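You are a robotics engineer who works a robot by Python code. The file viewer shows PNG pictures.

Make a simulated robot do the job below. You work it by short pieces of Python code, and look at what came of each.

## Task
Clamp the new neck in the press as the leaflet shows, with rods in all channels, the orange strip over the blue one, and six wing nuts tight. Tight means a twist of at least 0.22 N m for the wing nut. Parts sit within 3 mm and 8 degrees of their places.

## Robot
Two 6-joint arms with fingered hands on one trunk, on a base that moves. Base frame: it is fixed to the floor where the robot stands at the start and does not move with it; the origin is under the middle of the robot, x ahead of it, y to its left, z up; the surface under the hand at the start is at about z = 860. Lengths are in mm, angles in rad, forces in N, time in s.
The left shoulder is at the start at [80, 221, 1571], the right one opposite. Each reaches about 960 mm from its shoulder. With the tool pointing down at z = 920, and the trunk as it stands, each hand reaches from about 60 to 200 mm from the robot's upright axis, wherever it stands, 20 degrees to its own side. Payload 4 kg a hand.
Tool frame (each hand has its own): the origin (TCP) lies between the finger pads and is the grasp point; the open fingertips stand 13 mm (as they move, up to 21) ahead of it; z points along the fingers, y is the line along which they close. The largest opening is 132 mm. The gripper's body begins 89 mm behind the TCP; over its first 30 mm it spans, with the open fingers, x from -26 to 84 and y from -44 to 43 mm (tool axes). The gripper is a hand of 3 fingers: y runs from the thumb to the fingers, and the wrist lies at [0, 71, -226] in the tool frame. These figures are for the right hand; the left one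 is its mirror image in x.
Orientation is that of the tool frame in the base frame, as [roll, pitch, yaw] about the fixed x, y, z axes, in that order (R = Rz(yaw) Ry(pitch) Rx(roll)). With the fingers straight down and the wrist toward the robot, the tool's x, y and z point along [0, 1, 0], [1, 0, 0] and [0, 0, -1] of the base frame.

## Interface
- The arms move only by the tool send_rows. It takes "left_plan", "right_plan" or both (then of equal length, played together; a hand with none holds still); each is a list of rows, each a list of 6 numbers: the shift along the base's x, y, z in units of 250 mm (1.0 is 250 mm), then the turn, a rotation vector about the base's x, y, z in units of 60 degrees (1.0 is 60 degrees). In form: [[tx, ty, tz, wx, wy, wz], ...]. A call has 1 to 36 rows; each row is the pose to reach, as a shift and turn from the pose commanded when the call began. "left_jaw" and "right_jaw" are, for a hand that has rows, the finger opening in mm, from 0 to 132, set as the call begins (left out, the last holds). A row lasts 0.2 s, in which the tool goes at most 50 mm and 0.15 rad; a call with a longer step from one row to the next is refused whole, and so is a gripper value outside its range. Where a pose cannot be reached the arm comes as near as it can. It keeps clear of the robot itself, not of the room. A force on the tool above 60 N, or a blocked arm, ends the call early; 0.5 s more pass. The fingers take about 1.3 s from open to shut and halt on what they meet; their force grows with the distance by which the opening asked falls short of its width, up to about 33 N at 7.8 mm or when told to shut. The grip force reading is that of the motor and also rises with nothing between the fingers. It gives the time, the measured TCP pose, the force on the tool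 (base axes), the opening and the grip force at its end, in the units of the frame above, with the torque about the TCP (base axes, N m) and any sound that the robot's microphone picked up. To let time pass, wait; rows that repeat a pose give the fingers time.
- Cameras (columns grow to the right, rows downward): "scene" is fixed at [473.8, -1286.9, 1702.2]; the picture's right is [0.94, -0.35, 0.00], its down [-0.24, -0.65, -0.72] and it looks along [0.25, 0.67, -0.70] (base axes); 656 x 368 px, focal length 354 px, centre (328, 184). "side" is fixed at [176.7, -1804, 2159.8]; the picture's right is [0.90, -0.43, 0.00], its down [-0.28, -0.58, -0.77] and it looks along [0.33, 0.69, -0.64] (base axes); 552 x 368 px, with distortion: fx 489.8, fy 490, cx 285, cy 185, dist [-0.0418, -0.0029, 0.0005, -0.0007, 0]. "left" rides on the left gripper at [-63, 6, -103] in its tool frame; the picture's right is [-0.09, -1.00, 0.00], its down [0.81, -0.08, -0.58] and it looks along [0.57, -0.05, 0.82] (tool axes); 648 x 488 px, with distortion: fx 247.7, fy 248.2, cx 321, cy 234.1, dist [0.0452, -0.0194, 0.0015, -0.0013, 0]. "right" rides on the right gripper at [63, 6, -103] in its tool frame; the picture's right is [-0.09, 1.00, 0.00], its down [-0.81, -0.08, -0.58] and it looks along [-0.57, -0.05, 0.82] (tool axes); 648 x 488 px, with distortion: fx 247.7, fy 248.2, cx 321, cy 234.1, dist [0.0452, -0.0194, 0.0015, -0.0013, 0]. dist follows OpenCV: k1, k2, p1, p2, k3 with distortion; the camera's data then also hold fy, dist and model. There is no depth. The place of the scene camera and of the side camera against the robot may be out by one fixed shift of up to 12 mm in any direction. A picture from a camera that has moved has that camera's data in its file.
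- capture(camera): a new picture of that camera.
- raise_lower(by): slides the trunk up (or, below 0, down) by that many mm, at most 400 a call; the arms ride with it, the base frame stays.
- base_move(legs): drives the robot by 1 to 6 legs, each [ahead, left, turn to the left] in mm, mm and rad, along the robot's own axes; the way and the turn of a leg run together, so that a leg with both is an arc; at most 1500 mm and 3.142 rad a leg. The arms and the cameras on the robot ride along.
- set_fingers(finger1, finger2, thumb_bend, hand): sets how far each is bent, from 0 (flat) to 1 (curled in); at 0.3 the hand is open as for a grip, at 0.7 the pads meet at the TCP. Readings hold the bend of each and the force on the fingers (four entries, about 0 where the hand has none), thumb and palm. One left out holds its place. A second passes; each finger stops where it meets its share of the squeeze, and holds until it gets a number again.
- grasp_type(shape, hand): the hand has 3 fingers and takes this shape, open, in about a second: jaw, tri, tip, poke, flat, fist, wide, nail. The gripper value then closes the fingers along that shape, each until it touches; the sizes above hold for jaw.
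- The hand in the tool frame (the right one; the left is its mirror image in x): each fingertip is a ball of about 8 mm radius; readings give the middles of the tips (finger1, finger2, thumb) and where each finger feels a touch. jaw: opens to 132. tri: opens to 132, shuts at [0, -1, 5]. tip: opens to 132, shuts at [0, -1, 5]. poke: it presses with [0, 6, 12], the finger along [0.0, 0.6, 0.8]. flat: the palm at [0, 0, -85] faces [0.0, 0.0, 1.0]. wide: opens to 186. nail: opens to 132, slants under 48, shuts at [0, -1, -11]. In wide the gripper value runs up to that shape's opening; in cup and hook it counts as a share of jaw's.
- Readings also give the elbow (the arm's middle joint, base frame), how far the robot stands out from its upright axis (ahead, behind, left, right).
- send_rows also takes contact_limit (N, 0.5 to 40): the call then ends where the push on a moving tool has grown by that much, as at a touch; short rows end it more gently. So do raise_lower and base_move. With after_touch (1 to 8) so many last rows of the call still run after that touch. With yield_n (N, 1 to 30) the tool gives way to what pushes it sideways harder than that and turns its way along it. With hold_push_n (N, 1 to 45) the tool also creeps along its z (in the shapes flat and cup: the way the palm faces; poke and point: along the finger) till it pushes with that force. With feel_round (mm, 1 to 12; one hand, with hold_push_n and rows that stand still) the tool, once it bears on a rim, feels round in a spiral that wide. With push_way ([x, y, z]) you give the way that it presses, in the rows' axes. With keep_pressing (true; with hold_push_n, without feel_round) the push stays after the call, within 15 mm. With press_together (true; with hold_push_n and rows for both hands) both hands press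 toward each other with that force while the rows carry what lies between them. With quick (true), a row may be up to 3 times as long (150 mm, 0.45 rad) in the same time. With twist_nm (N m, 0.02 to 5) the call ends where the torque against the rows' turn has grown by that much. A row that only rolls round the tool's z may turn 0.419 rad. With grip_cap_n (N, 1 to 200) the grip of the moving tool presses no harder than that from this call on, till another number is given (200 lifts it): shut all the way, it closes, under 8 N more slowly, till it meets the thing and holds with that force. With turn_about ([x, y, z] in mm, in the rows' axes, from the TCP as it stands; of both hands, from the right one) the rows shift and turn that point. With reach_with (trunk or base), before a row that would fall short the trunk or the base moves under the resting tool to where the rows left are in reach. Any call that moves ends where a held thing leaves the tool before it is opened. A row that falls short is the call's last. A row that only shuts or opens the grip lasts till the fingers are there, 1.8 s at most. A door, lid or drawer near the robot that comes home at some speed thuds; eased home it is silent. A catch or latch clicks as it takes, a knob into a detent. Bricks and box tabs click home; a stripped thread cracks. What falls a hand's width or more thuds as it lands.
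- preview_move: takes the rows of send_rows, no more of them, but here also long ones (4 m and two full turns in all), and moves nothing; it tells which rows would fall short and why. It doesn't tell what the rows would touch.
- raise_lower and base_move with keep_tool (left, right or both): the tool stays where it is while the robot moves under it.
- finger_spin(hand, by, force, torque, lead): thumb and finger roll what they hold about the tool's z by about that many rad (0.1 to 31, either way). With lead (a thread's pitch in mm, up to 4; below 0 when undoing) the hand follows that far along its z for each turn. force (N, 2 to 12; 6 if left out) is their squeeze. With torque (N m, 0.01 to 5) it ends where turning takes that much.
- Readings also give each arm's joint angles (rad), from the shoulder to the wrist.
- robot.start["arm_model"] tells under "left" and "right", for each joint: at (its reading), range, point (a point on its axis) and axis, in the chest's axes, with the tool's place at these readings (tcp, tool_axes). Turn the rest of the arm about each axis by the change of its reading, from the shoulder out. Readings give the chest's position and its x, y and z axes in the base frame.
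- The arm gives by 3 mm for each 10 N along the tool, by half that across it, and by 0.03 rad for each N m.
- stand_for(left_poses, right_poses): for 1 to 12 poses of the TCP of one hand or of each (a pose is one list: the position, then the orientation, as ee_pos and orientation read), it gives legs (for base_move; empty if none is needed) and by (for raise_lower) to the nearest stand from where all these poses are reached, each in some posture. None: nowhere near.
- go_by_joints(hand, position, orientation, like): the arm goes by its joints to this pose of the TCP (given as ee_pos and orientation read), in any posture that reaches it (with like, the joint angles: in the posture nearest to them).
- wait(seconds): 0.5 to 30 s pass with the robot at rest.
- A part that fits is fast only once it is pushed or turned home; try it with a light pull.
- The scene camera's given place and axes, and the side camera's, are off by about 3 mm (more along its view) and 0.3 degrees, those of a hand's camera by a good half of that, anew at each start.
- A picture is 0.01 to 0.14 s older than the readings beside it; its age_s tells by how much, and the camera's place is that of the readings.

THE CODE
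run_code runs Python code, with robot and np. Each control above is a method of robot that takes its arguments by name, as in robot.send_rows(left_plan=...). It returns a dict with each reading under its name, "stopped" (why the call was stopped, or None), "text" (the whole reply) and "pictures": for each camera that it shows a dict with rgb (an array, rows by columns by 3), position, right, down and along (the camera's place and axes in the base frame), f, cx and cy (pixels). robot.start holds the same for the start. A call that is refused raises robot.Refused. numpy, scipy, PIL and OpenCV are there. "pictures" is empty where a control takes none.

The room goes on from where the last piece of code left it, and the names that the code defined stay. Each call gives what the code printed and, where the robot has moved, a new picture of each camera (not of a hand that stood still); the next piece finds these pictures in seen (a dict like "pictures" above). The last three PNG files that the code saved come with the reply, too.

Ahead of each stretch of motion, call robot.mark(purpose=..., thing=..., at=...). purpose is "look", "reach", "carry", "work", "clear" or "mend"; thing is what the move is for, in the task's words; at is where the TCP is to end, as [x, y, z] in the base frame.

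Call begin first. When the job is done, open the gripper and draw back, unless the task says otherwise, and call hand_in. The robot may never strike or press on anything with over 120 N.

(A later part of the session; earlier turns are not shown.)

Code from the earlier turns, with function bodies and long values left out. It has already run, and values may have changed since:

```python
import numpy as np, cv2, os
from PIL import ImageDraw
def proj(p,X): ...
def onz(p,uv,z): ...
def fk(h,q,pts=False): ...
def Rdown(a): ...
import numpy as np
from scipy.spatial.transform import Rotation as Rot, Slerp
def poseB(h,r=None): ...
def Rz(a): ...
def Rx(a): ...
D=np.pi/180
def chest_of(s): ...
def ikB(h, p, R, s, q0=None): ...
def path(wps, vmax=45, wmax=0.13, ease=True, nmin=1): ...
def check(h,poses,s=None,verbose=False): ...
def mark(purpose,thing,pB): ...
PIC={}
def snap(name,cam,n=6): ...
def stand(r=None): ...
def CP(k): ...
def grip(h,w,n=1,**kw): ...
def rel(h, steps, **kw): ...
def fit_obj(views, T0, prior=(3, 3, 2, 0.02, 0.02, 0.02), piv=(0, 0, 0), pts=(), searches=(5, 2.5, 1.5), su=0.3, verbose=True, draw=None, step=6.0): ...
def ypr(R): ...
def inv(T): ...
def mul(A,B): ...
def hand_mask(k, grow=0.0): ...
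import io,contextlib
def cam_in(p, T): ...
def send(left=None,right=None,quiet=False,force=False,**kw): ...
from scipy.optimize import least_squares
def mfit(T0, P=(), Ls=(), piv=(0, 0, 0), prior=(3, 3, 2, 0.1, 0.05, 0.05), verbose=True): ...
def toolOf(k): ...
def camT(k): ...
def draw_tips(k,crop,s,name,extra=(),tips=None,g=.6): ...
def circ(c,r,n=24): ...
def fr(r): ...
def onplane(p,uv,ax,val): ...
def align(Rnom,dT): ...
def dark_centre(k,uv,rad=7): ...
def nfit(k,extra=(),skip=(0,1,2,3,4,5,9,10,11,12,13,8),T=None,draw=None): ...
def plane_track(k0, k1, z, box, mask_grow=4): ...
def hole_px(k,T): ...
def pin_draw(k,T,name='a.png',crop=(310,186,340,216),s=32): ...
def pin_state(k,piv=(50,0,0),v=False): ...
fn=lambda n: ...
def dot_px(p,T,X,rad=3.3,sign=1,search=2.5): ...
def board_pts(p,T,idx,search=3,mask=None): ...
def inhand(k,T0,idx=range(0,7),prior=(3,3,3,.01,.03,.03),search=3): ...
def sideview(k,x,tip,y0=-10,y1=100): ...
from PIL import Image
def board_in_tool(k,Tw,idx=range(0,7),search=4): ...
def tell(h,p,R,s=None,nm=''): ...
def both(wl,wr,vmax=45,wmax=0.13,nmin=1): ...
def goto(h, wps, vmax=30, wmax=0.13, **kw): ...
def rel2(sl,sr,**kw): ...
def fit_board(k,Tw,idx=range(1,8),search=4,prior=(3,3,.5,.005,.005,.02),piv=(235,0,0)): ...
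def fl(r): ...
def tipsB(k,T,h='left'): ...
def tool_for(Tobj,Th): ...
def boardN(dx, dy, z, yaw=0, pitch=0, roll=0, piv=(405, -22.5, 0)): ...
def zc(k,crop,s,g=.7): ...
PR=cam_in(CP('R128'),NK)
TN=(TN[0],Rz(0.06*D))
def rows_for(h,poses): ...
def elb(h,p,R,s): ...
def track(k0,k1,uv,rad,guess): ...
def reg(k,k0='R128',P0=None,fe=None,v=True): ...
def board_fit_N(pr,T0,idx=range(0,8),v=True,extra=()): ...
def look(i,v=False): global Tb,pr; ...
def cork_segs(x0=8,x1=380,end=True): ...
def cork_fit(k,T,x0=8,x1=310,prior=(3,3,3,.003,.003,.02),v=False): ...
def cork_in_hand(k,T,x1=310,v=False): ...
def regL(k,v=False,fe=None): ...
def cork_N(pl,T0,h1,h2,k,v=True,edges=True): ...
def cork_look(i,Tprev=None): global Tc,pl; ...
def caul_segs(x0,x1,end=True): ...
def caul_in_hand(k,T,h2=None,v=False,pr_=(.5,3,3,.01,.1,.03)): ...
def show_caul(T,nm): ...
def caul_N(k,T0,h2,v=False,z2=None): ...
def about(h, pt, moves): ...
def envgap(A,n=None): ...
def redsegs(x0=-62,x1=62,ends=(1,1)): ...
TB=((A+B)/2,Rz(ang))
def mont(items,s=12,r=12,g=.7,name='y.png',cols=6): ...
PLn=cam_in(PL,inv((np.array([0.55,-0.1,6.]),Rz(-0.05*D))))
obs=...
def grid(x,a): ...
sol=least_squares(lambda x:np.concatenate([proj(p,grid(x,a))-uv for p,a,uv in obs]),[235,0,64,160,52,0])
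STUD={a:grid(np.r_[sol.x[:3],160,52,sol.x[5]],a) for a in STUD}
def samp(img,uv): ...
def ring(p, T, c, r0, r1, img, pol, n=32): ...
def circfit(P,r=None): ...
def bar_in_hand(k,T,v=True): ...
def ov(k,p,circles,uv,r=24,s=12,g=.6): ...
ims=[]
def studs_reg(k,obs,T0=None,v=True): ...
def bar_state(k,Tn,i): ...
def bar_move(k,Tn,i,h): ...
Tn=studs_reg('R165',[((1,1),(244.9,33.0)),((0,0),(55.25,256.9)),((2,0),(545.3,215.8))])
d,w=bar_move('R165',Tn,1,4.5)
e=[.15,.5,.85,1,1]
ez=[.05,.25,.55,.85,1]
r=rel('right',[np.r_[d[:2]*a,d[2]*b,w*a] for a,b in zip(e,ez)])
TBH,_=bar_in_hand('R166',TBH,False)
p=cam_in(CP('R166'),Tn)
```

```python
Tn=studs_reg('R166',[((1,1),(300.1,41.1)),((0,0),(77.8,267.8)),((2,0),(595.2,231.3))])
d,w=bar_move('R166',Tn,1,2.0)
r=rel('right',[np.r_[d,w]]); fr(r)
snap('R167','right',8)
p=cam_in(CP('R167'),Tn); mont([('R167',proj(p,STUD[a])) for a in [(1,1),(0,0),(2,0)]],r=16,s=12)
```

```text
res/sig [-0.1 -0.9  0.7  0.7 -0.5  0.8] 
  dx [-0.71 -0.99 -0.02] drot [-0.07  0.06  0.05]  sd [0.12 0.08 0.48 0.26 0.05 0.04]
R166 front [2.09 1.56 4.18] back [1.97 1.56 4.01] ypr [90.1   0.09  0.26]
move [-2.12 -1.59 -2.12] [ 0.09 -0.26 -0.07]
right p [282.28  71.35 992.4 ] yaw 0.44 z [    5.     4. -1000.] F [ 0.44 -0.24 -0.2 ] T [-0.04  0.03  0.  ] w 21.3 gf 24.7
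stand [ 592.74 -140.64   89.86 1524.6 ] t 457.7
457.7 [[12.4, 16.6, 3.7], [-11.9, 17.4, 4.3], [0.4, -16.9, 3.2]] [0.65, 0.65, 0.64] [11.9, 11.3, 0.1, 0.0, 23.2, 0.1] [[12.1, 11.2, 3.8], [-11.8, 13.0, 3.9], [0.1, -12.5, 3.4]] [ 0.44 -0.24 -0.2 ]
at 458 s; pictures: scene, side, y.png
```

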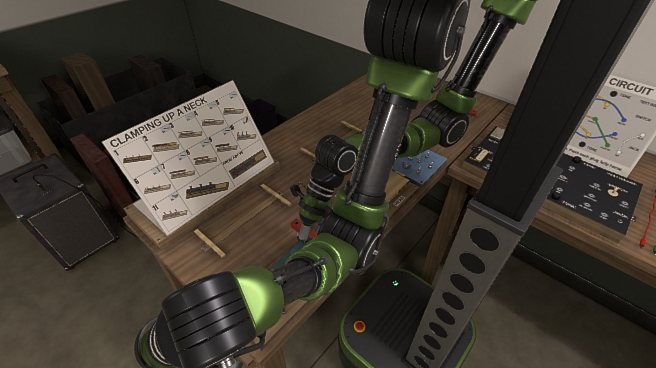

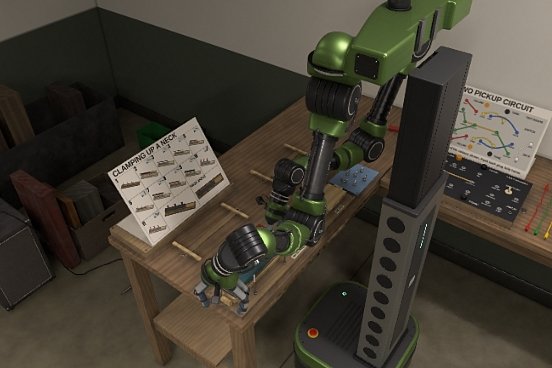

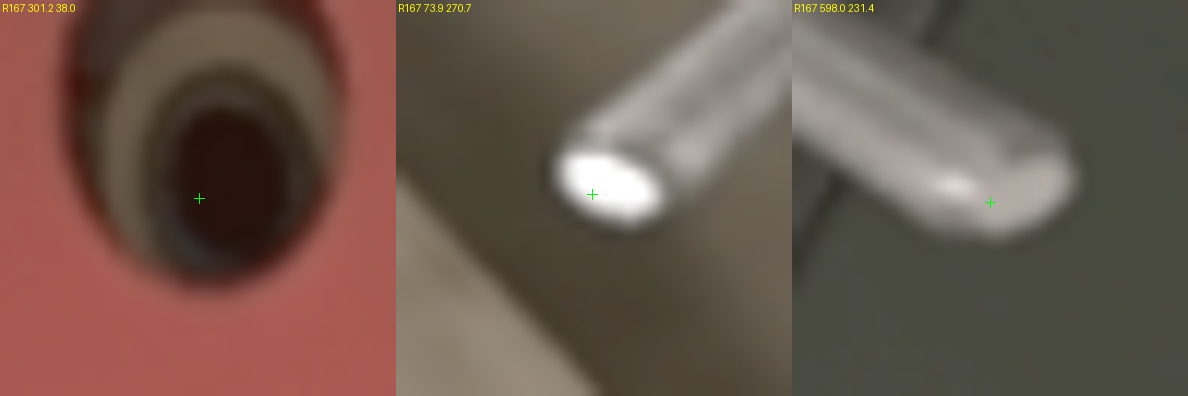

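```python
Tn=studs_reg('R167',[((1,1),(303.5,36.3)),((0,0),(75.4,270.1)),((2,0),(600.9,231.0))])
d,w=bar_move('R167',Tn,1,0)
zs=[1.5,4,7,11,16,21,26,30,33,35.5,37]
r=rel('right',[np.r_[d[:2]*.8,-z,w*.8] for z in zs],contact_limit=5); fr(r)
snap('R168','right',6)
```

```text
res/sig [ 0.   0.2 -0.1 -0.1  0.1 -0.2] 
  dx [ 0.25 -0.6   0.21] drot [-0.   -0.04  0.08]  sd [0.11 0.08 0.48 0.26 0.05 0.04]
R167 front [0.46 0.44 1.94] back [0.36 0.44 2.28] ypr [90.08 -0.19 -0.08]
move [-0.41 -0.39 -2.05] [-0.19  0.08 -0.06]
STOPPED: stopped in row 11 (right hand): the force on the tool changed by as much as was asked; the commanded pose now lies on the row's line, as far along as the tool got
right p [281.6   70.92 959.4 ] yaw 0.27 z [    7.     8. -1000.] F [0.57 1.28 0.4 ] T [ 0.02 -0.01  0.02] w 21.4 gf 24.8
stand [ 592.74 -140.64   89.85 1524.5 ] t 460.6
460.6 [[12.4, 16.6, 3.7], [-11.9, 17.4, 4.3], [0.4, -16.9, 3.2]] [0.65, 0.65, 0.64] [12.8, 11.6, 0.0, 0.0, 24.0, 0.0] [[11.6, 11.4, 4.3], [-12.6, 11.9, 4.5], [0.5, -11.7, 3.2]] [0.57 1.28 0.4 ]
at 461 s; pictures: scene, right, side
```

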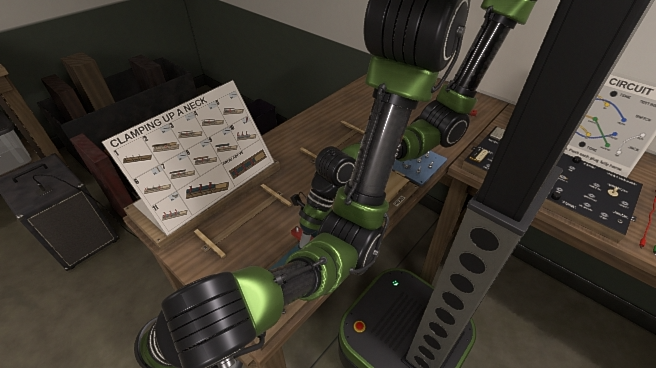

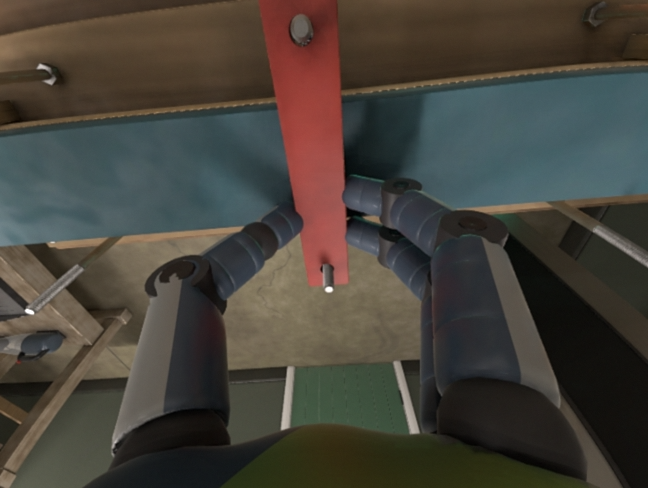

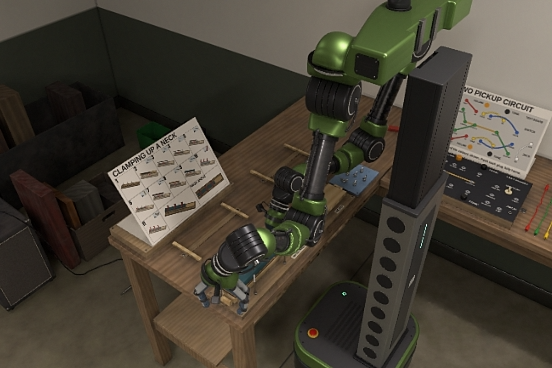

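```python
mark('clear','red bar',[300,75,1010])
r=grip('right',42,n=1)
snap('R169','right',6)
hA=onz(CP('R138'),dark_centre('R138',(166,108),9)[0],876); hB=onz(CP('R161'),dark_centre('R161',(618,198),7)[0],876); hB2=onz(CP('R164'),dark_centre('R164',(529,174),5)[0],876); hA2=onz(CP('R163'),dark_centre('R163',(575,347),6)[0],876)
print(hA,hA2,hB,hB2,np.linalg.norm(hA-hB))
ang=np.arctan2(*(hA-hB)[[1,0]]); TB=((hA+hB)/2,Rz(ang)); print(TB[0],ang/D)
RG=Rdown(ang-np.pi/2)@Rx(-5*D); pg=TB[0]+TB[1]@[-12,0,0]
tell('right',pg,RG); tell('right',pg+[0,0,25],RG); tell('right',pg+[-60,0,70],RG@Rx(-8*D))
p0,R0=poseB('right')
wps=[(p0+[0,0,25],R0),(p0+[25,3,55],R0),(np.array([550,120,1020.]),Rdown(2*D)),(np.array([850,170,985.]),Rdown(8*D)@Rx(-8*D)),(pg+[-110,0,70],RG@Rx(-12*D)),(pg+[-15,0,35],RG@Rx(-5*D)),(pg+[0,0,22],RG)]
ps=path([poseB('right')]+wps,48,0.14); print(len(ps)); check('right',ps)
print(robot.preview_move(right_plan=rows_for('right',ps))['text'])
```

```text
right p [281.86  70.78 959.5 ] yaw 0.44 z [    5.     5. -1000.] F [-0.17  0.32 -0.3 ] T [-0.03 -0.04  0.  ] w 42.0 gf 0.0
stand [ 592.91 -140.73   89.85 1524.6 ] t 461.9
  tips [[12.0, 29.2, 4.8], [-12.1, 28.7, 5.0], [0.1, -29.8, 4.5]] ff [0.0, 0.1, 0.0, 0.0, 0.0, 0.0] touch None
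[1253.39  179.88  876.  ] [1253.25  178.74  876.  ] [1287.69   81.42  876.  ] [1289.04   82.33  876.  ] 104.27015235940023
[1270.54  130.65  876.  ] 109.20594029186162
 right [1274.  119.  876.] m0.06 s32 q [ 1.2   0.53  0.    0.81  0.02 -1.95  0.04] elbow [1019.   19. 1221.]
 right [1274.  119.  901.] m-0.04 s47 q [ 1.2   0.5   0.    0.94  0.02 -2.05  0.04] elbow [1010.   16. 1214.]
 right [1214.  119.  946.] m-0.19 s147 q [ 1.15  0.21  0.    1.51  0.04 -2.19  0.1 ] elbow [ 917.  -14. 1166.]
24
right 24 rows: joint margin -0.23, stretch left 45, leaflet gap 316, arm lowest z 1076, max dq 0.28
right hand would fall short: row 14, 15, 16, 17, 18, 19, 20, 21, 22, 23, 24 (row 14: joint 5 at its end (1 is at the shoulder); short by 26.0 mm and 0.017 rad; the last pose is in reach with the trunk moved by 50.0 mm; with reach_with the robot looks for a place from which the rows are in reach)
right fingertips at the last pose, as now bent (base frame): [[1507.0, -227.0, 894.0], [1524.0, -243.0, 894.0], [1475.0, -278.0, 891.0]]
at 462 s; pictures: scene, right, side
```

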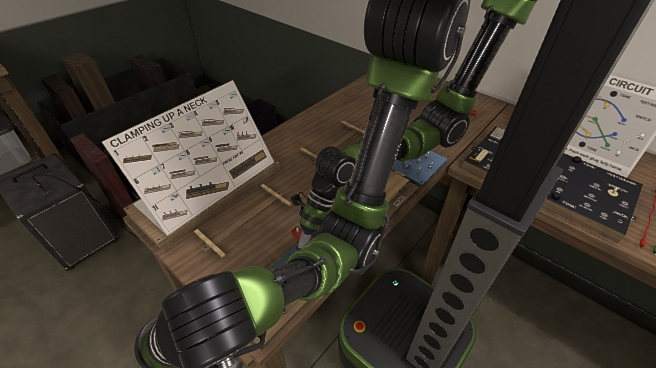

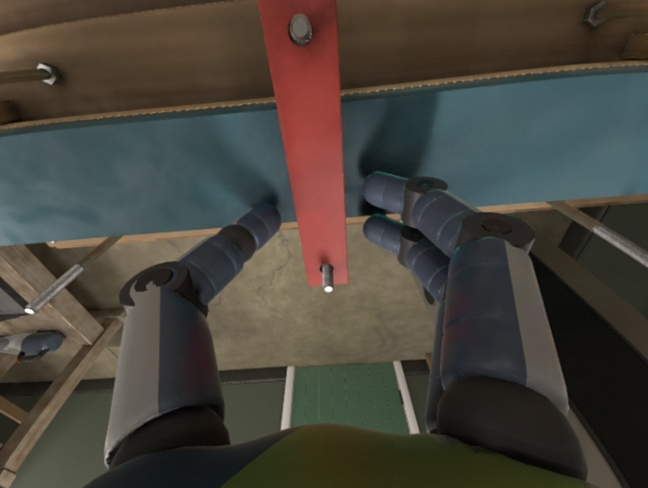

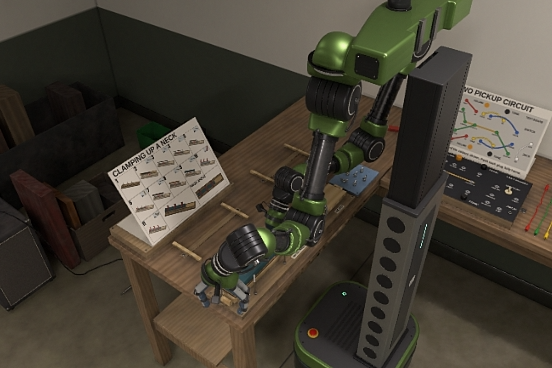

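```python
def jw(h,wps,n=8,s=None):
    # joint-space legs between poses; returns dense poses without the start
    s=stand() if s is None else s; c,C=chest_of(s); out=[]; q0=ikB(h,wps[0][0],wps[0][1],s)[0]
    for p1,R1 in wps[1:]:
        q1=ikB(h,np.array(p1,float),R1,s)[0]
        for k in np.linspace(0,1,n+1)[1:-1]:
            p,R=fk(h,q0+(q1-q0)*k); out.append((C@p+c,C@R))
        out.append((np.array(p1,float),R1)); q0=q1
    return out
pre=(pg+[-6,-2,24],RG@Rx(-11*D)); tell('right',*pre)
mid=(np.array([1120,230,965.]),Rdown(22*D)@Rx(-38*D)); tell('right',*mid)
up=(p0+[25,3,58],R0)
wps=[(p0+[0,0,25],R0),up]+jw('right',[up,mid,pre],8)
for p,R in wps: print(np.round(p),np.round(R[:,2],2))
ps=path([poseB('right')]+wps,48,0.14); print(len(ps)); check('right',ps)
print(robot.preview_move(right_plan=rows_for('right',ps))['text'])
```

```text
right [1268.  117.  900.] m0.04 s90 q [ 1.19  0.32  0.    1.22  0.01 -1.96  0.04] elbow [ 955.   -5. 1182.]
 right [1120.  230.  965.] m0.19 s234 q [ 0.72 -0.09  0.    1.87  0.01 -1.82  0.47] elbow [ 816.  -57. 1148.]
[282.  71. 984.] [ 0.    0.01 -1.  ]
[ 307.   74. 1018.] [ 0.    0.01 -1.  ]
[ 391.  209. 1005.] [ 0.11  0.17 -0.98]
[500. 312. 999.] [ 0.24  0.28 -0.93]
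[623. 378. 996.] [ 0.37  0.34 -0.87]
[751. 406. 994.] [ 0.48  0.35 -0.81]
[871. 400. 990.] [ 0.55  0.34 -0.76]
[977. 365. 984.] [ 0.59  0.31 -0.74]
[1061.  306.  975.] [ 0.6   0.27 -0.75]
[1120.  230.  965.] [ 0.57  0.23 -0.79]
[1141.  223.  952.] [ 0.54  0.2  -0.81]
[1162.  214.  940.] [ 0.51  0.17 -0.84]
[1182.  202.  929.] [ 0.48  0.15 -0.86]
[1202.  189.  920.] [ 0.44  0.13 -0.89]
[1220.  174.  913.] [ 0.4   0.11 -0.91]
[1237.  157.  907.] [ 0.36  0.1  -0.93]
[1253.  138.  902.] [ 0.31  0.09 -0.95]
[1268.  117.  900.] [ 0.26  0.09 -0.96]
29
right 29 rows: joint margin 0.04, stretch left 90, leaflet gap 102, arm lowest z 1078, max dq 0.15
every row is in reach
right fingertips at the last pose, as now bent (base frame): [[1502.0, -232.0, 902.0], [1520.0, -248.0, 902.0], [1472.0, -282.0, 887.0]]
at 462 s; pictures: scene, side
```

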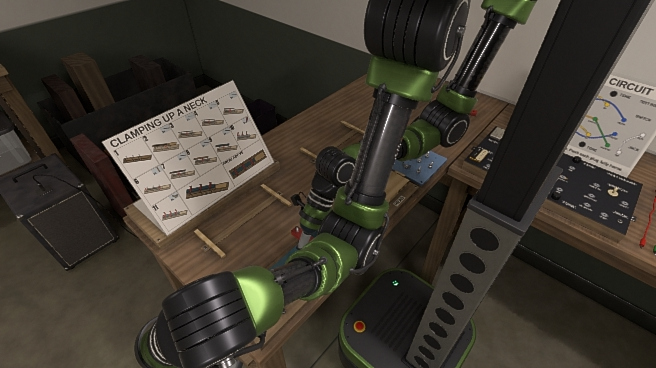

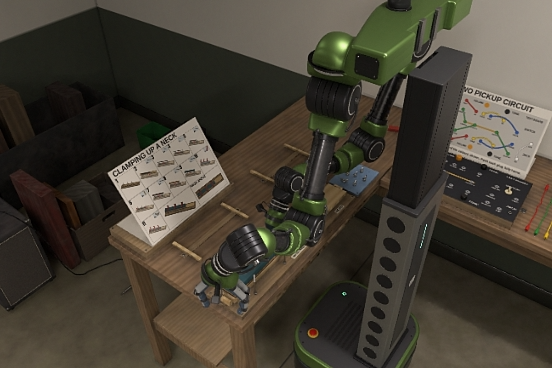

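```python
m1=(np.array([560,165,1015.]),Rdown(6*D)@Rx(-12*D)); m2=(np.array([850,225,995.]),Rdown(14*D)@Rx(-30*D)); tell('right',*m1); tell('right',*m2)
wps=[(p0+[0,0,25],R0),up,m1,m2,mid]+jw('right',[mid,pre],4)
ps=path([poseB('right')]+wps,49,0.145); print(len(ps)); check('right',ps)
pv=robot.preview_move(right_plan=rows_for('right',ps))['text']; print(pv); assert 'every row' in pv
mark('reach','red bar',pg)
r=send(right=ps); fr(r)
snap('R170','right',6)
```

```text
right [ 560.  165. 1015.] m0.36 s294 q [-0.79 -0.11  0.    2.09  0.38 -1.65  2.35] elbow [ 816.  -64. 1148.]
 right [850. 225. 995.] m0.08 s313 q [-0.05 -0.27  0.    2.15  0.18 -1.92  1.43] elbow [ 815. -123. 1153.]
25
right 25 rows: joint margin 0.04, stretch left 90, leaflet gap 274, arm lowest z 1078, max dq 0.19
every row is in reach
right fingertips at the last pose, as now bent (base frame): [[1502.0, -232.0, 902.0], [1520.0, -248.0, 902.0], [1472.0, -282.0, 887.0]]
right p [1269.05  119.44  901.4 ] yaw 18.91 z [ 260.   88. -961.] F [0.68 0.21 0.1 ] T [ 0.    0.01 -0.01] w 42.6 gf 0.1
stand [ 596.37 -140.2    89.85 1524.2 ] t 468.1
468.1 [[12.0, 29.2, 4.8], [-12.1, 28.7, 5.0], [0.1, -29.8, 4.5]] [0.57, 0.57, 0.57] [0.0, 0.0, 0.0, 0.0, 0.0, 0.0] None [0.68 0.21 0.1 ]
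at 468 s; pictures: scene, right, side
```

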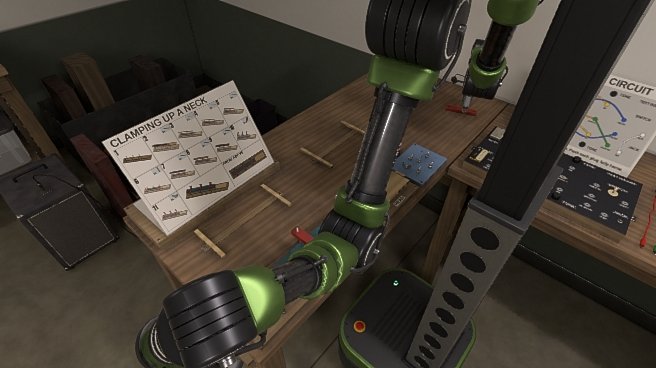

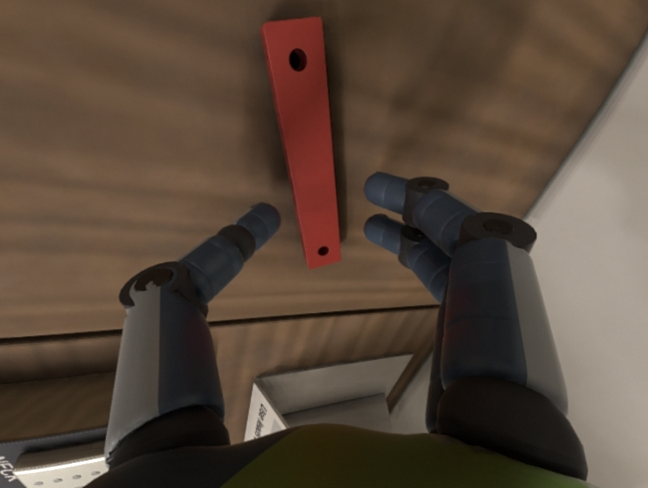

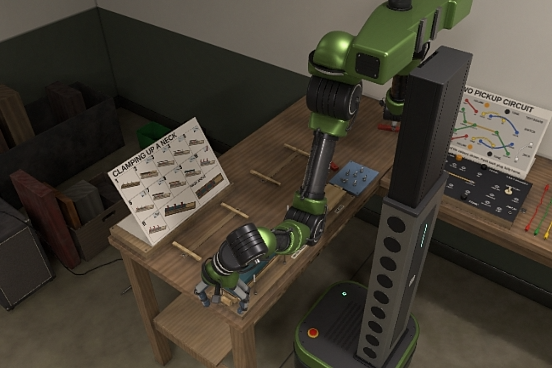

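```python
def bar_world(k,T,v=True):
    p=CP(k); P=[]
    for x,rad in ((52,14),(-52,9)):
        uv=proj(p,T[0]+T[1]@[x,0,0]); uv=dark_centre(k,uv,rad)[0]; uv=dark_centre(k,uv,rad)[0]; P.append((p,(x,0,0),uv,.2))
    T=mfit(T,P,prior=(5,5,2,.002,.002,.05),verbose=False)
    with contextlib.redirect_stdout(io.StringIO()) as f:
        T=fit_obj([(p,redsegs(),hand_mask(k,3))],T,prior=(1,1,1,.002,.002,.01),searches=(2,1.5),step=3.)
    if v: print(f.getvalue(),T[0],ypr(T[1]))
    return T
TB=bar_world('R170',TB)
def rel_to(h,k,Gt,ks,kz=None,**kw):
    G=toolOf(k); d=Gt[0]-G[0]; w=Rot.from_matrix(Gt[1]@G[1].T).as_rotvec(); print('move',d,w/D); kz=kz or ks
    return rel(h,[np.r_[d[:2]*a,d[2]*b,w*b] for a,b in zip(ks,kz)],**kw)
Gt=(TB[0]+TB[1]@[-12,0.3,0.8],TB[1]@Rdown(270*D)@Rx(-4*D))
r=rel_to('right','R170',Gt,[.3,.7,.95,1,1],[.15,.42,.7,.9,1],contact_limit=5); fr(r); print([l for l in r['text'].split('\n') if 'reach' in l])
snap('R171','right',4); TB=bar_world('R171',TB); tipsB('R171',TB,'right')
```

```text
seg res px 0:-0.08(79) 1:-0.11(77) 2:0.31(9) 3:0.05(16) | mad 0.12
  dx [-0.13  0.05  0.09] drot deg [-0.02 -0.04 -0.  ]
 [1269.76  130.44  876.58] [109.52  -0.04  -0.02]
move [  2.87   1.89 -23.42] [-3.99 11.42  0.63]
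right p [1272.18  119.36  876.6 ] yaw 19.35 z [  58.   21. -998.] F [1.08 0.11 1.2 ] T [-0.01  0.04 -0.04] w 42.3 gf 0.0
stand [ 596.33 -140.29   89.85 1524.3 ] t 469.8
469.8 [[12.0, 29.2, 4.8], [-12.1, 28.7, 5.0], [0.6, -28.5, 3.8]] [0.57, 0.57, 0.57] [0.0, 0.1, 0.0, 0.1, 2.5, 0.0] [None, None, [0.4, -30.6, 14.0]] [1.08 0.11 1.2 ]
[]
  seg res px 0:0.01(89) 1:-0.01(88) 2:0.03(10) 3:-0.02(16) | mad 0.09
  dx [-0.19 -0.04 -0.28] drot deg [-0.    0.02  0.01]
 [1270.47  130.33  875.67] [109.57  -0.02  -0.02]
tips in obj [array([ -0.6, -27.1,  -3.4]), array([-24.7, -26.5,  -3.6]), array([-11.9,  30.6,  -5.9])]
at 470 s; pictures: scene, right, side
```

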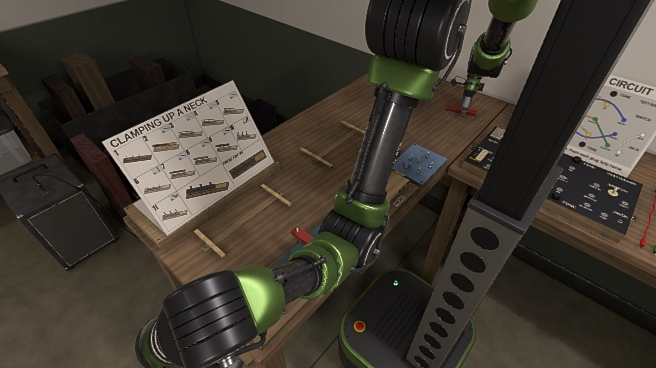

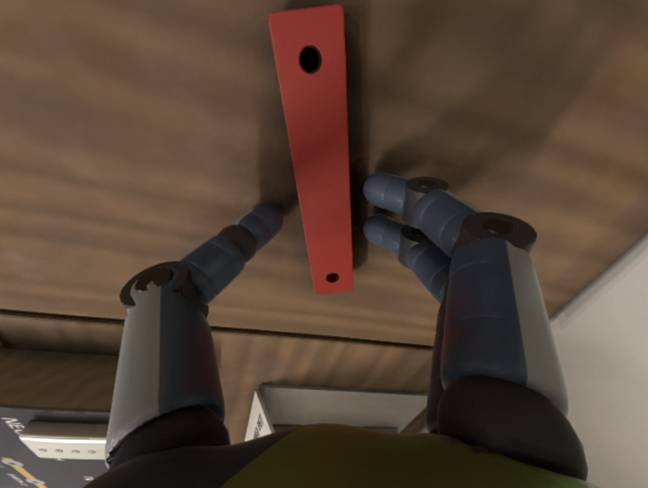

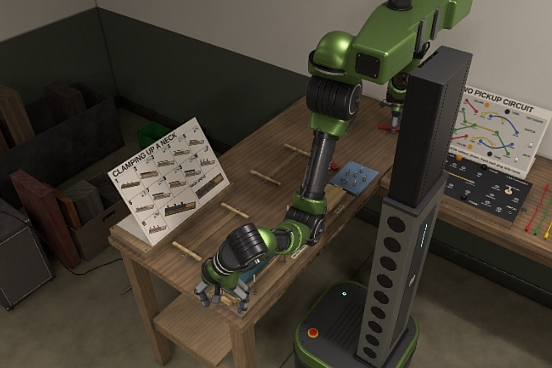

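```python
r=grip('right',0,n=1,grip_cap_n=25); fr(r)
snap('R172','right',6); TBH,_=bar_in_hand('R172',mul(inv(toolOf('R172')),TB))
def stud_tool(i,off,h):
    Tt=((STUD[(i,0)]+STUD[(i,1)])/2+[off,0,15.5+h],Rz(np.pi/2)); return mul(mul(TN,Tt),inv(TBH))
GH=stud_tool(2,24,14); p0,R0=poseB('right')
lift=(p0+[-3,-1,10],R0@Rx(-4*D)); pre=(p0+[-8,-2,26],RG@Rx(-12*D))
wps=[lift,pre]+jw('right',[pre,mid],4)+[m2,(np.array([620,130,1012.]),Rdown(5*D)@Rx(-14*D)),(GH[0]+[35,3,2],GH[1]),GH]
ps=path([poseB('right')]+wps,47,0.13); print(len(ps)); check('right',ps)
pv=robot.preview_move(right_plan=rows_for('right',ps))['text']; print(pv); assert 'every row' in pv
mark('carry','red bar',GH[0]-[24,0,45])
r=send(right=ps); fr(r)
snap('R173','right',8); TBH,_=bar_in_hand('R173',TBH)
p=cam_in(CP('R173'),TN); print({a:np.round(proj(p,STUD[a])) for a in STUD})
```

```text
right p [1270.8   119.98  874.9 ] yaw 19.41 z [  59.   21. -998.] F [ 0.77  0.38 -0.2 ] T [ 0.02 -0.02  0.02] w 23.3 gf 25.0
stand [ 596.87 -139.9    89.85 1524.2 ] t 471.5
  tips [[12.0, 19.4, 4.2], [-12.1, 19.9, 4.4], [0.2, -16.2, 1.6]] ff [10.7, 11.5, 0.0, 0.0, 22.3, 0.1] touch [[11.7, 13.7, 3.5], [-11.6, 13.8, 3.8], [-0.7, -9.9, 3.1]]
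471.5 [[12.0, 19.4, 4.2], [-12.1, 19.9, 4.4], [0.2, -16.2, 1.6]] [0.63, 0.63, 0.64] [10.7, 11.5, 0.0, 0.0, 22.3, 0.1] [[11.7, 13.7, 3.5], [-11.6, 13.8, 3.8], [-0.7, -9.9, 3.1]] [ 0.77  0.38 -0.2 ]
  hole 52 [52.01  0.    3.9 ] 0.06
  hole -52 [-52.01   0.07   3.61] 0.12
R172 bar [12.47  2.63 -1.72] [   0.08   -0.48 -176.42] bottom ring [52  0] 0 9
23
right 23 rows: joint margin 0.01, stretch left 51, leaflet gap 318, arm lowest z 1062, max dq 0.21
every row is in reach
right fingertips at the last pose, as now bent (base frame): [[812.0, -656.0, 1000.0], [823.0, -677.0, 1000.0], [786.0, -683.0, 1001.0]]
Traceback (most recent call last):
  File "code274", line 11, in <module>
    r=send(right=ps); fr(r)
  File "code69", line 7, in send
    if not force and (w[0]<0.01 or w[1]<8 or w[2]<15 or w[3]<985): raise RuntimeError('not sent: '+f.getvalue())
                                                                   ^^^^^^^^^^^^^^^^^^^^^^^^^^^^^^^^^^^^^^^^^^^^^
RuntimeError: not sent: right 23 rows: joint margin 0.01, stretch left 51, leaflet gap 318, arm lowest z 1062, max dq 0.21
at 472 s; pictures: scene, right, side
```

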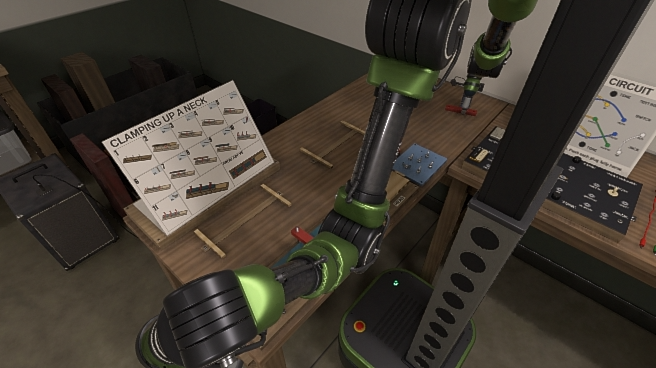

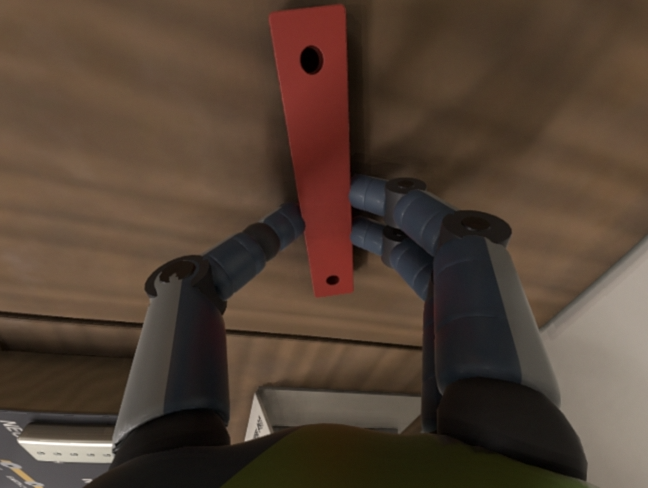

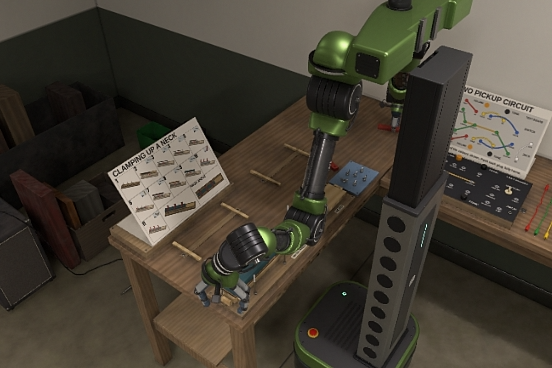

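```python
m2b=(np.array([850,235,992.]),Rdown(14*D)@Rx(-33*D))
wps=[lift,pre]+jw('right',[pre,mid],4)+[m2b,(np.array([620,165,1012.]),Rdown(5*D)@Rx(-19*D)),(GH[0]+[35,10,2],GH[1]),GH]
ps=path([poseB('right')]+wps,47,0.13); print(len(ps)); check('right',ps)
print([round(ikB('right',p,R,stand())[1],2) for p,R in ps])
r=send(right=ps); fr(r)
snap('R173','right',8); TBH,_=bar_in_hand('R173',TBH)
p=cam_in(CP('R173'),TN); print({a:np.round(proj(p,STUD[a])) for a in STUD})
```

```text
23
right 23 rows: joint margin 0.01, stretch left 51, leaflet gap 287, arm lowest z 1062, max dq 0.21
[np.float64(0.01), np.float64(0.01), np.float64(0.05), np.float64(0.09), np.float64(0.12), np.float64(0.15), np.float64(0.18), np.float64(0.15), np.float64(0.13), np.float64(0.12), np.float64(0.11), np.float64(0.11), np.float64(0.11), np.float64(0.11), np.float64(0.13), np.float64(0.15), np.float64(0.19), np.float64(0.25), np.float64(0.34), np.float64(0.42), np.float64(0.4), np.float64(0.32), np.float64(0.28)]
Traceback (most recent call last):
  File "code275", line 5, in <module>
    r=send(right=ps); fr(r)
  File "code69", line 7, in send
    if not force and (w[0]<0.01 or w[1]<8 or w[2]<15 or w[3]<985): raise RuntimeError('not sent: '+f.getvalue())
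                                                                   ^^^^^^^^^^^^^^^^^^^^^^^^^^^^^^^^^^^^^^^^^^^^^
RuntimeError: not sent: right 23 rows: joint margin 0.01, stretch left 51, leaflet gap 287, arm lowest z 1062, max dq 0.21
at 472 s; pictures: none, as the robot has not moved
```

```python
pv=robot.preview_move(right_plan=rows_for('right',ps))['text']; assert 'every row' in pv
r=send(right=ps,force=True); fr(r); print([l for l in r['text'].split('\n') if 'reach' in l])
snap('R173','right',8); TBH,_=bar_in_hand('R173',TBH)
p=cam_in(CP('R173'),TN); print({a:np.round(proj(p,STUD[a])) for a in STUD})
mont([('R173',proj(p,STUD[a])) for a in [(2,1),(1,0),(2,0)]],r=16,s=12)
```

```text
right p [ 464.05   76.32 1003.  ] yaw 0.23 z [  64.   11. -998.] F [ 0.54  0.16 -1.5 ] T [-0.06  0.02 -0.02] w 22.5 gf 24.9
stand [ 594.03 -140.76   89.85 1523.1 ] t 476.9
476.9 [[12.0, 19.4, 4.2], [-11.4, 19.6, 4.4], [0.3, -15.4, 3.3]] [0.64, 0.64, 0.64] [10.5, 11.2, 0.0, 0.1, 21.5, 0.1] [[11.6, 13.7, 4.0], [-11.5, 12.7, 3.7], [-0.6, -9.7, 3.0]] [ 0.54  0.16 -1.5 ]
[]
  hole 52 [52.   -0.01  3.93] 0.03
  hole -52 [-52.08  -0.01   3.59] 0.14
R173 bar [13.11  1.86 -2.02] [   0.11   -0.53 -176.43] bottom ring [52  0] 1 9
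{(0, 0): array([-1000., -1000.]), (0, 1): array([-1000., -1000.]), (1, 0): array([ 45., 278.]), (1, 1): array([-1000., -1000.]), (2, 0): array([289., 250.]), (2, 1): array([249.,  60.])}
at 477 s; pictures: scene, right, side, y.png
```

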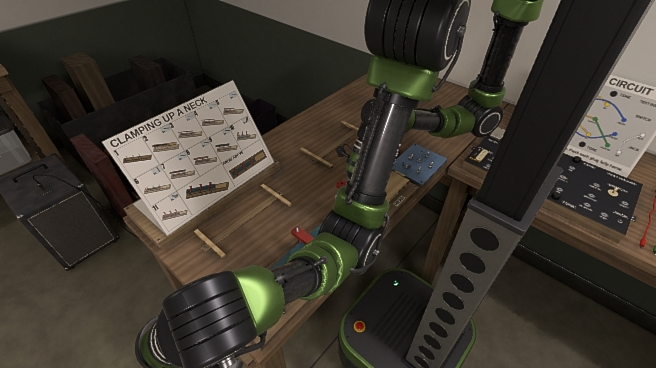

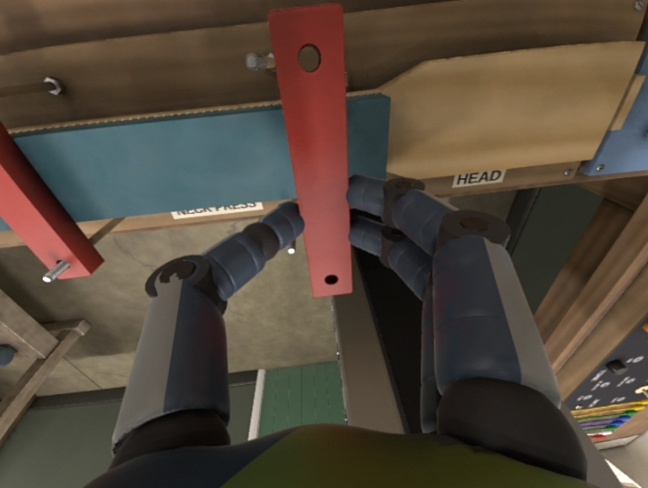

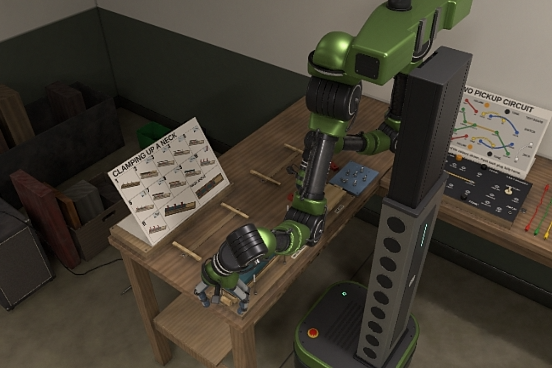

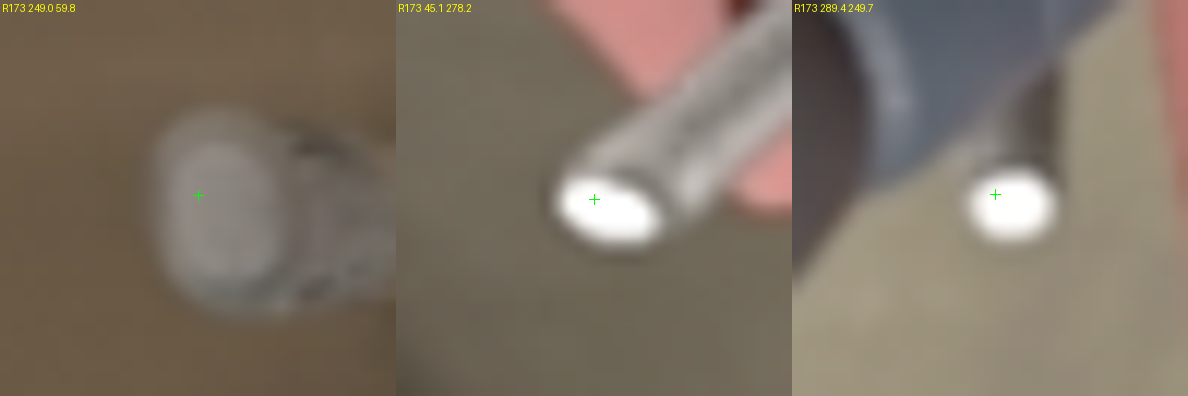

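```python
Tn=studs_reg('R173',[((2,1),(251.3,61.2)),((1,0),(46.2,279.0)),((2,0),(290.8,250.6))])
d,w=bar_move('R173',Tn,2,4.0)
r=rel('right',[np.r_[d[:2]*a,d[2]*b,w*a] for a,b in zip([.15,.5,.85,1,1],[.05,.25,.55,.85,1])]); fr(r)
snap('R174','right',8); TBH,_=bar_in_hand('R174',TBH,False)
p=cam_in(CP('R174'),Tn); mont([('R174',proj(p,STUD[a])) for a in [(2,1),(1,0)]],r=16,s=12)
p=camT('R174'); Image.fromarray(ov('R174',p,[(TBH,(52,0,0),3.85,(0,255,0)),(TBH,(52,0,-15.5),3.85,(0,255,255))],proj(p,TBH[0]+TBH[1]@[52,0,0]))).save('z.png')
```

```text
res/sig [ 0.  -0.   0.1  0.  -0.2 -0. ] 
  dx [ 0.9  -0.56  0.36] drot [-0.03  0.02 -0.04]  sd [0.14 0.1  0.53 0.26 0.12 0.06]
R173 front [24.25 -1.27 14.22] back [24.02 -1.27 14.35] ypr [90.15 -0.07 -0.2 ]
move [-24.12   1.28 -10.25] [-0.07  0.2  -0.13]
right p [438.78  78.25 994.1 ] yaw 0.37 z [  62.    4. -998.] F [-0.38  0.99 -1.2 ] T [0.   0.   0.02] w 22.5 gf 24.8
stand [ 593.55 -140.39   89.85 1524.3 ] t 478.4
478.4 [[12.0, 19.4, 4.2], [-12.7, 18.1, 3.2], [0.3, -15.4, 3.3]] [0.64, 0.64, 0.64] [10.2, 11.1, 0.0, 0.0, 21.5, 0.1] [[12.3, 13.5, 3.4], [-11.1, 13.5, 3.6], [0.4, -11.3, 2.7]] [-0.38  0.99 -1.2 ]
R174 bar [13.13  1.87 -2.01] [   0.15   -0.53 -176.43] bottom ring [52  0] 2 9
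at 478 s; pictures: scene, right, side, y.png, z.png
```

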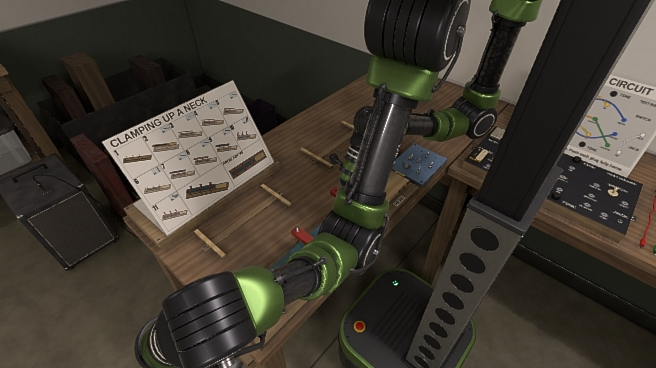

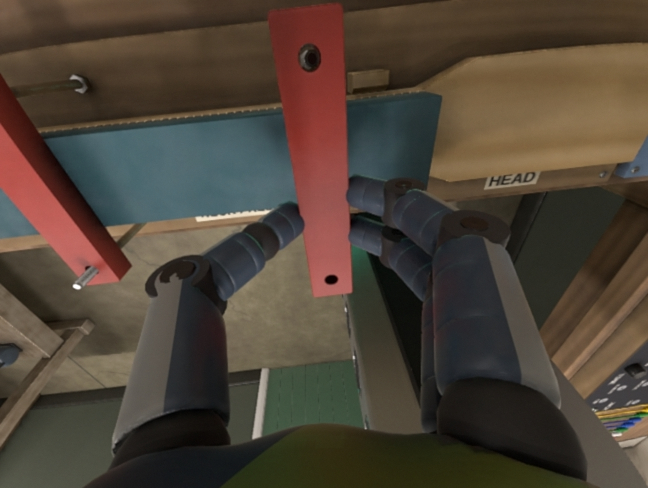

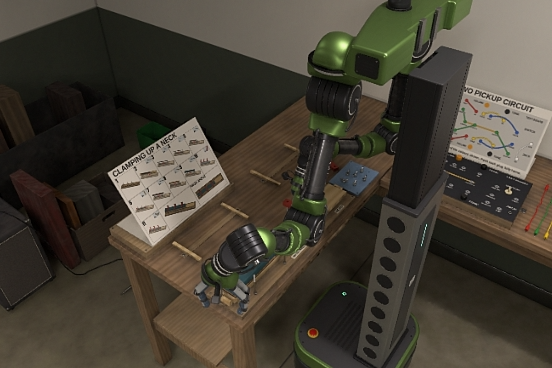

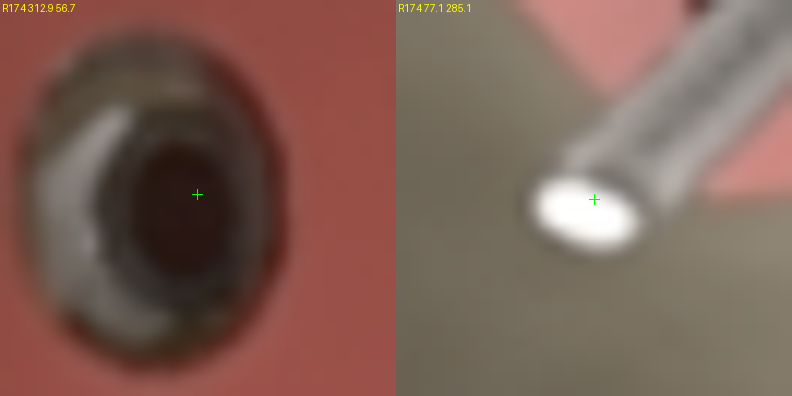

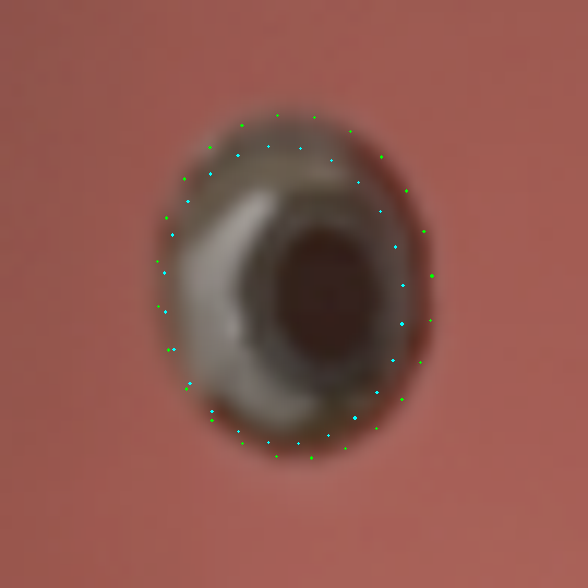

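```python
Tn=studs_reg('R174',[((2,1),(311.75,58.0)),((1,0),(76.3,286.4))],T0=Tn)
d,w=bar_move('R174',Tn,2,0)
zs=[1.5,3.5,6,9,13,18,23,28,32,35,37.5,39]
r=rel('right',[np.r_[d[:2]*.9,-z,w*.8] for z in zs],contact_limit=5); fr(r)
snap('R175','right',6)
```

```text
res/sig [-0.  0.  0. -0.] 
  dx [-0.53 -0.36  0.3 ] drot [-0.03  0.05  0.05]  sd [0.12 0.1  0.75 0.27 0.25 0.06]
R174 front [-1.4  -0.01  4.4 ] back [-1.52 -0.01  3.91] ypr [90.09  0.27 -0.07]
move [ 1.46 -0.05 -4.22] [ 0.27  0.07 -0.07]
STOPPED: stopped in row 12 (right hand): the force on the tool changed by as much as was asked; the commanded pose now lies on the row's line, as far along as the tool got
right p [439.66  79.26 959.1 ] yaw 0.23 z [  59.   13. -998.] F [ 0.1  0.4 -0.8] T [0.03 0.01 0.  ] w 22.4 gf 24.6
stand [ 593.42 -140.21   89.85 1524.2 ] t 481.4
481.4 [[12.0, 18.7, 3.8], [-12.7, 18.1, 3.2], [0.2, -16.9, 3.9]] [0.64, 0.64, 0.64] [10.8, 11.3, 0.1, 0.0, 22.0, 0.0] [[12.7, 12.9, 3.6], [-10.6, 13.1, 4.0], [1.3, -10.6, 2.7]] [ 0.1  0.4 -0.8]
at 481 s; pictures: scene, right, side
```

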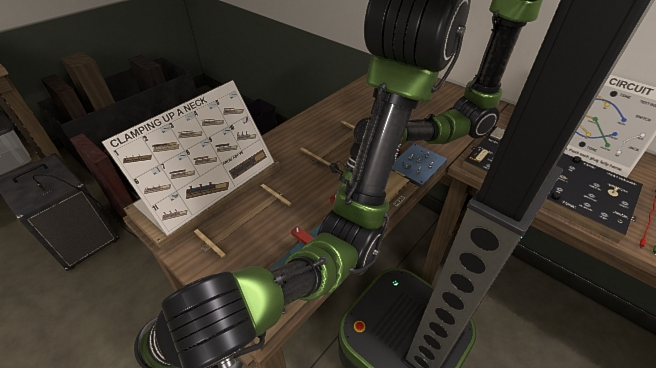

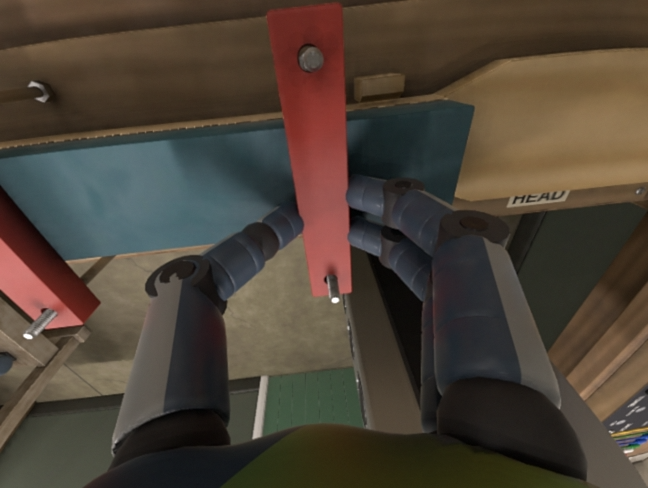

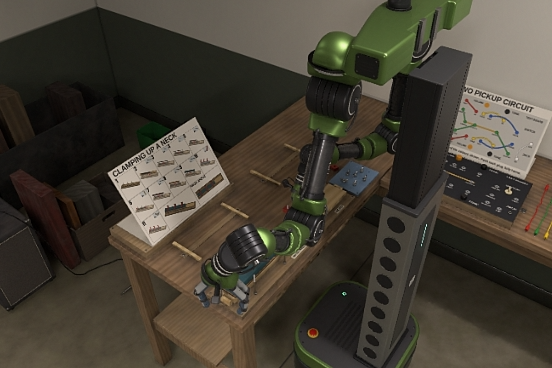

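```python
mark('clear','red bar',[460,85,1015])
r=grip('right',42,n=1); snap('R176','right',4)
NUTS=np.array([(883,77),(839,39),(830,86),(822,116),(785,105),(790,55)],float)
ims=[]
for k in ('R69','R71','R74','R84','R85'):
    p=CP(k); print(k,np.round(p['position']),[np.round(proj(p,np.r_[n,882])).astype(int).tolist() for n in NUTS])
Image.fromarray(np.concatenate([zc('R69',(100,0,548,400),1.5),zc('R84',(100,0,548,400),1.5)],1)).save('z.png')
Image.fromarray(np.concatenate([zc('R71',(100,0,548,400),1.5),zc('R74',(100,0,548,400),1.5)],1)).save('y.png')
```

```text
right p [440.4   78.75 959.9 ] yaw 0.23 z [  57.   14. -998.] F [ 1.15 -0.61  4.2 ] T [-0.01  0.14 -0.03] w 46.3 gf 0.0
stand [ 594.63 -140.07   89.85 1524.5 ] t 483.0
  tips [[12.1, 29.3, 5.2], [-11.7, 29.0, 4.9], [0.0, -34.3, 4.0]] ff [0.0, 0.0, 0.1, 0.1, 4.2, 0.0] touch [None, None, [-4.4, -36.7, 14.0]]
R69 [ 908.   40. 1030.] [[362, 141], [465, 67], [447, 164], [442, 208], [505, 198], [544, 112]]
R71 [906.  39. 999.] [[366, 160], [497, 72], [468, 186], [460, 236], [535, 224], [590, 127]]
R74 [ 909.   39. 1038.] [[362, 138], [460, 67], [443, 160], [439, 203], [499, 192], [535, 110]]
R84 [ 917.  -19. 1028.] [[346, 232], [427, 193], [412, 251], [408, 281], [457, 277], [485, 225]]
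R85 [917. -18. 998.] [[350, 258], [446, 215], [426, 279], [420, 310], [476, 307], [513, 251]]
at 483 s; pictures: scene, right, side, z.png, y.png
```

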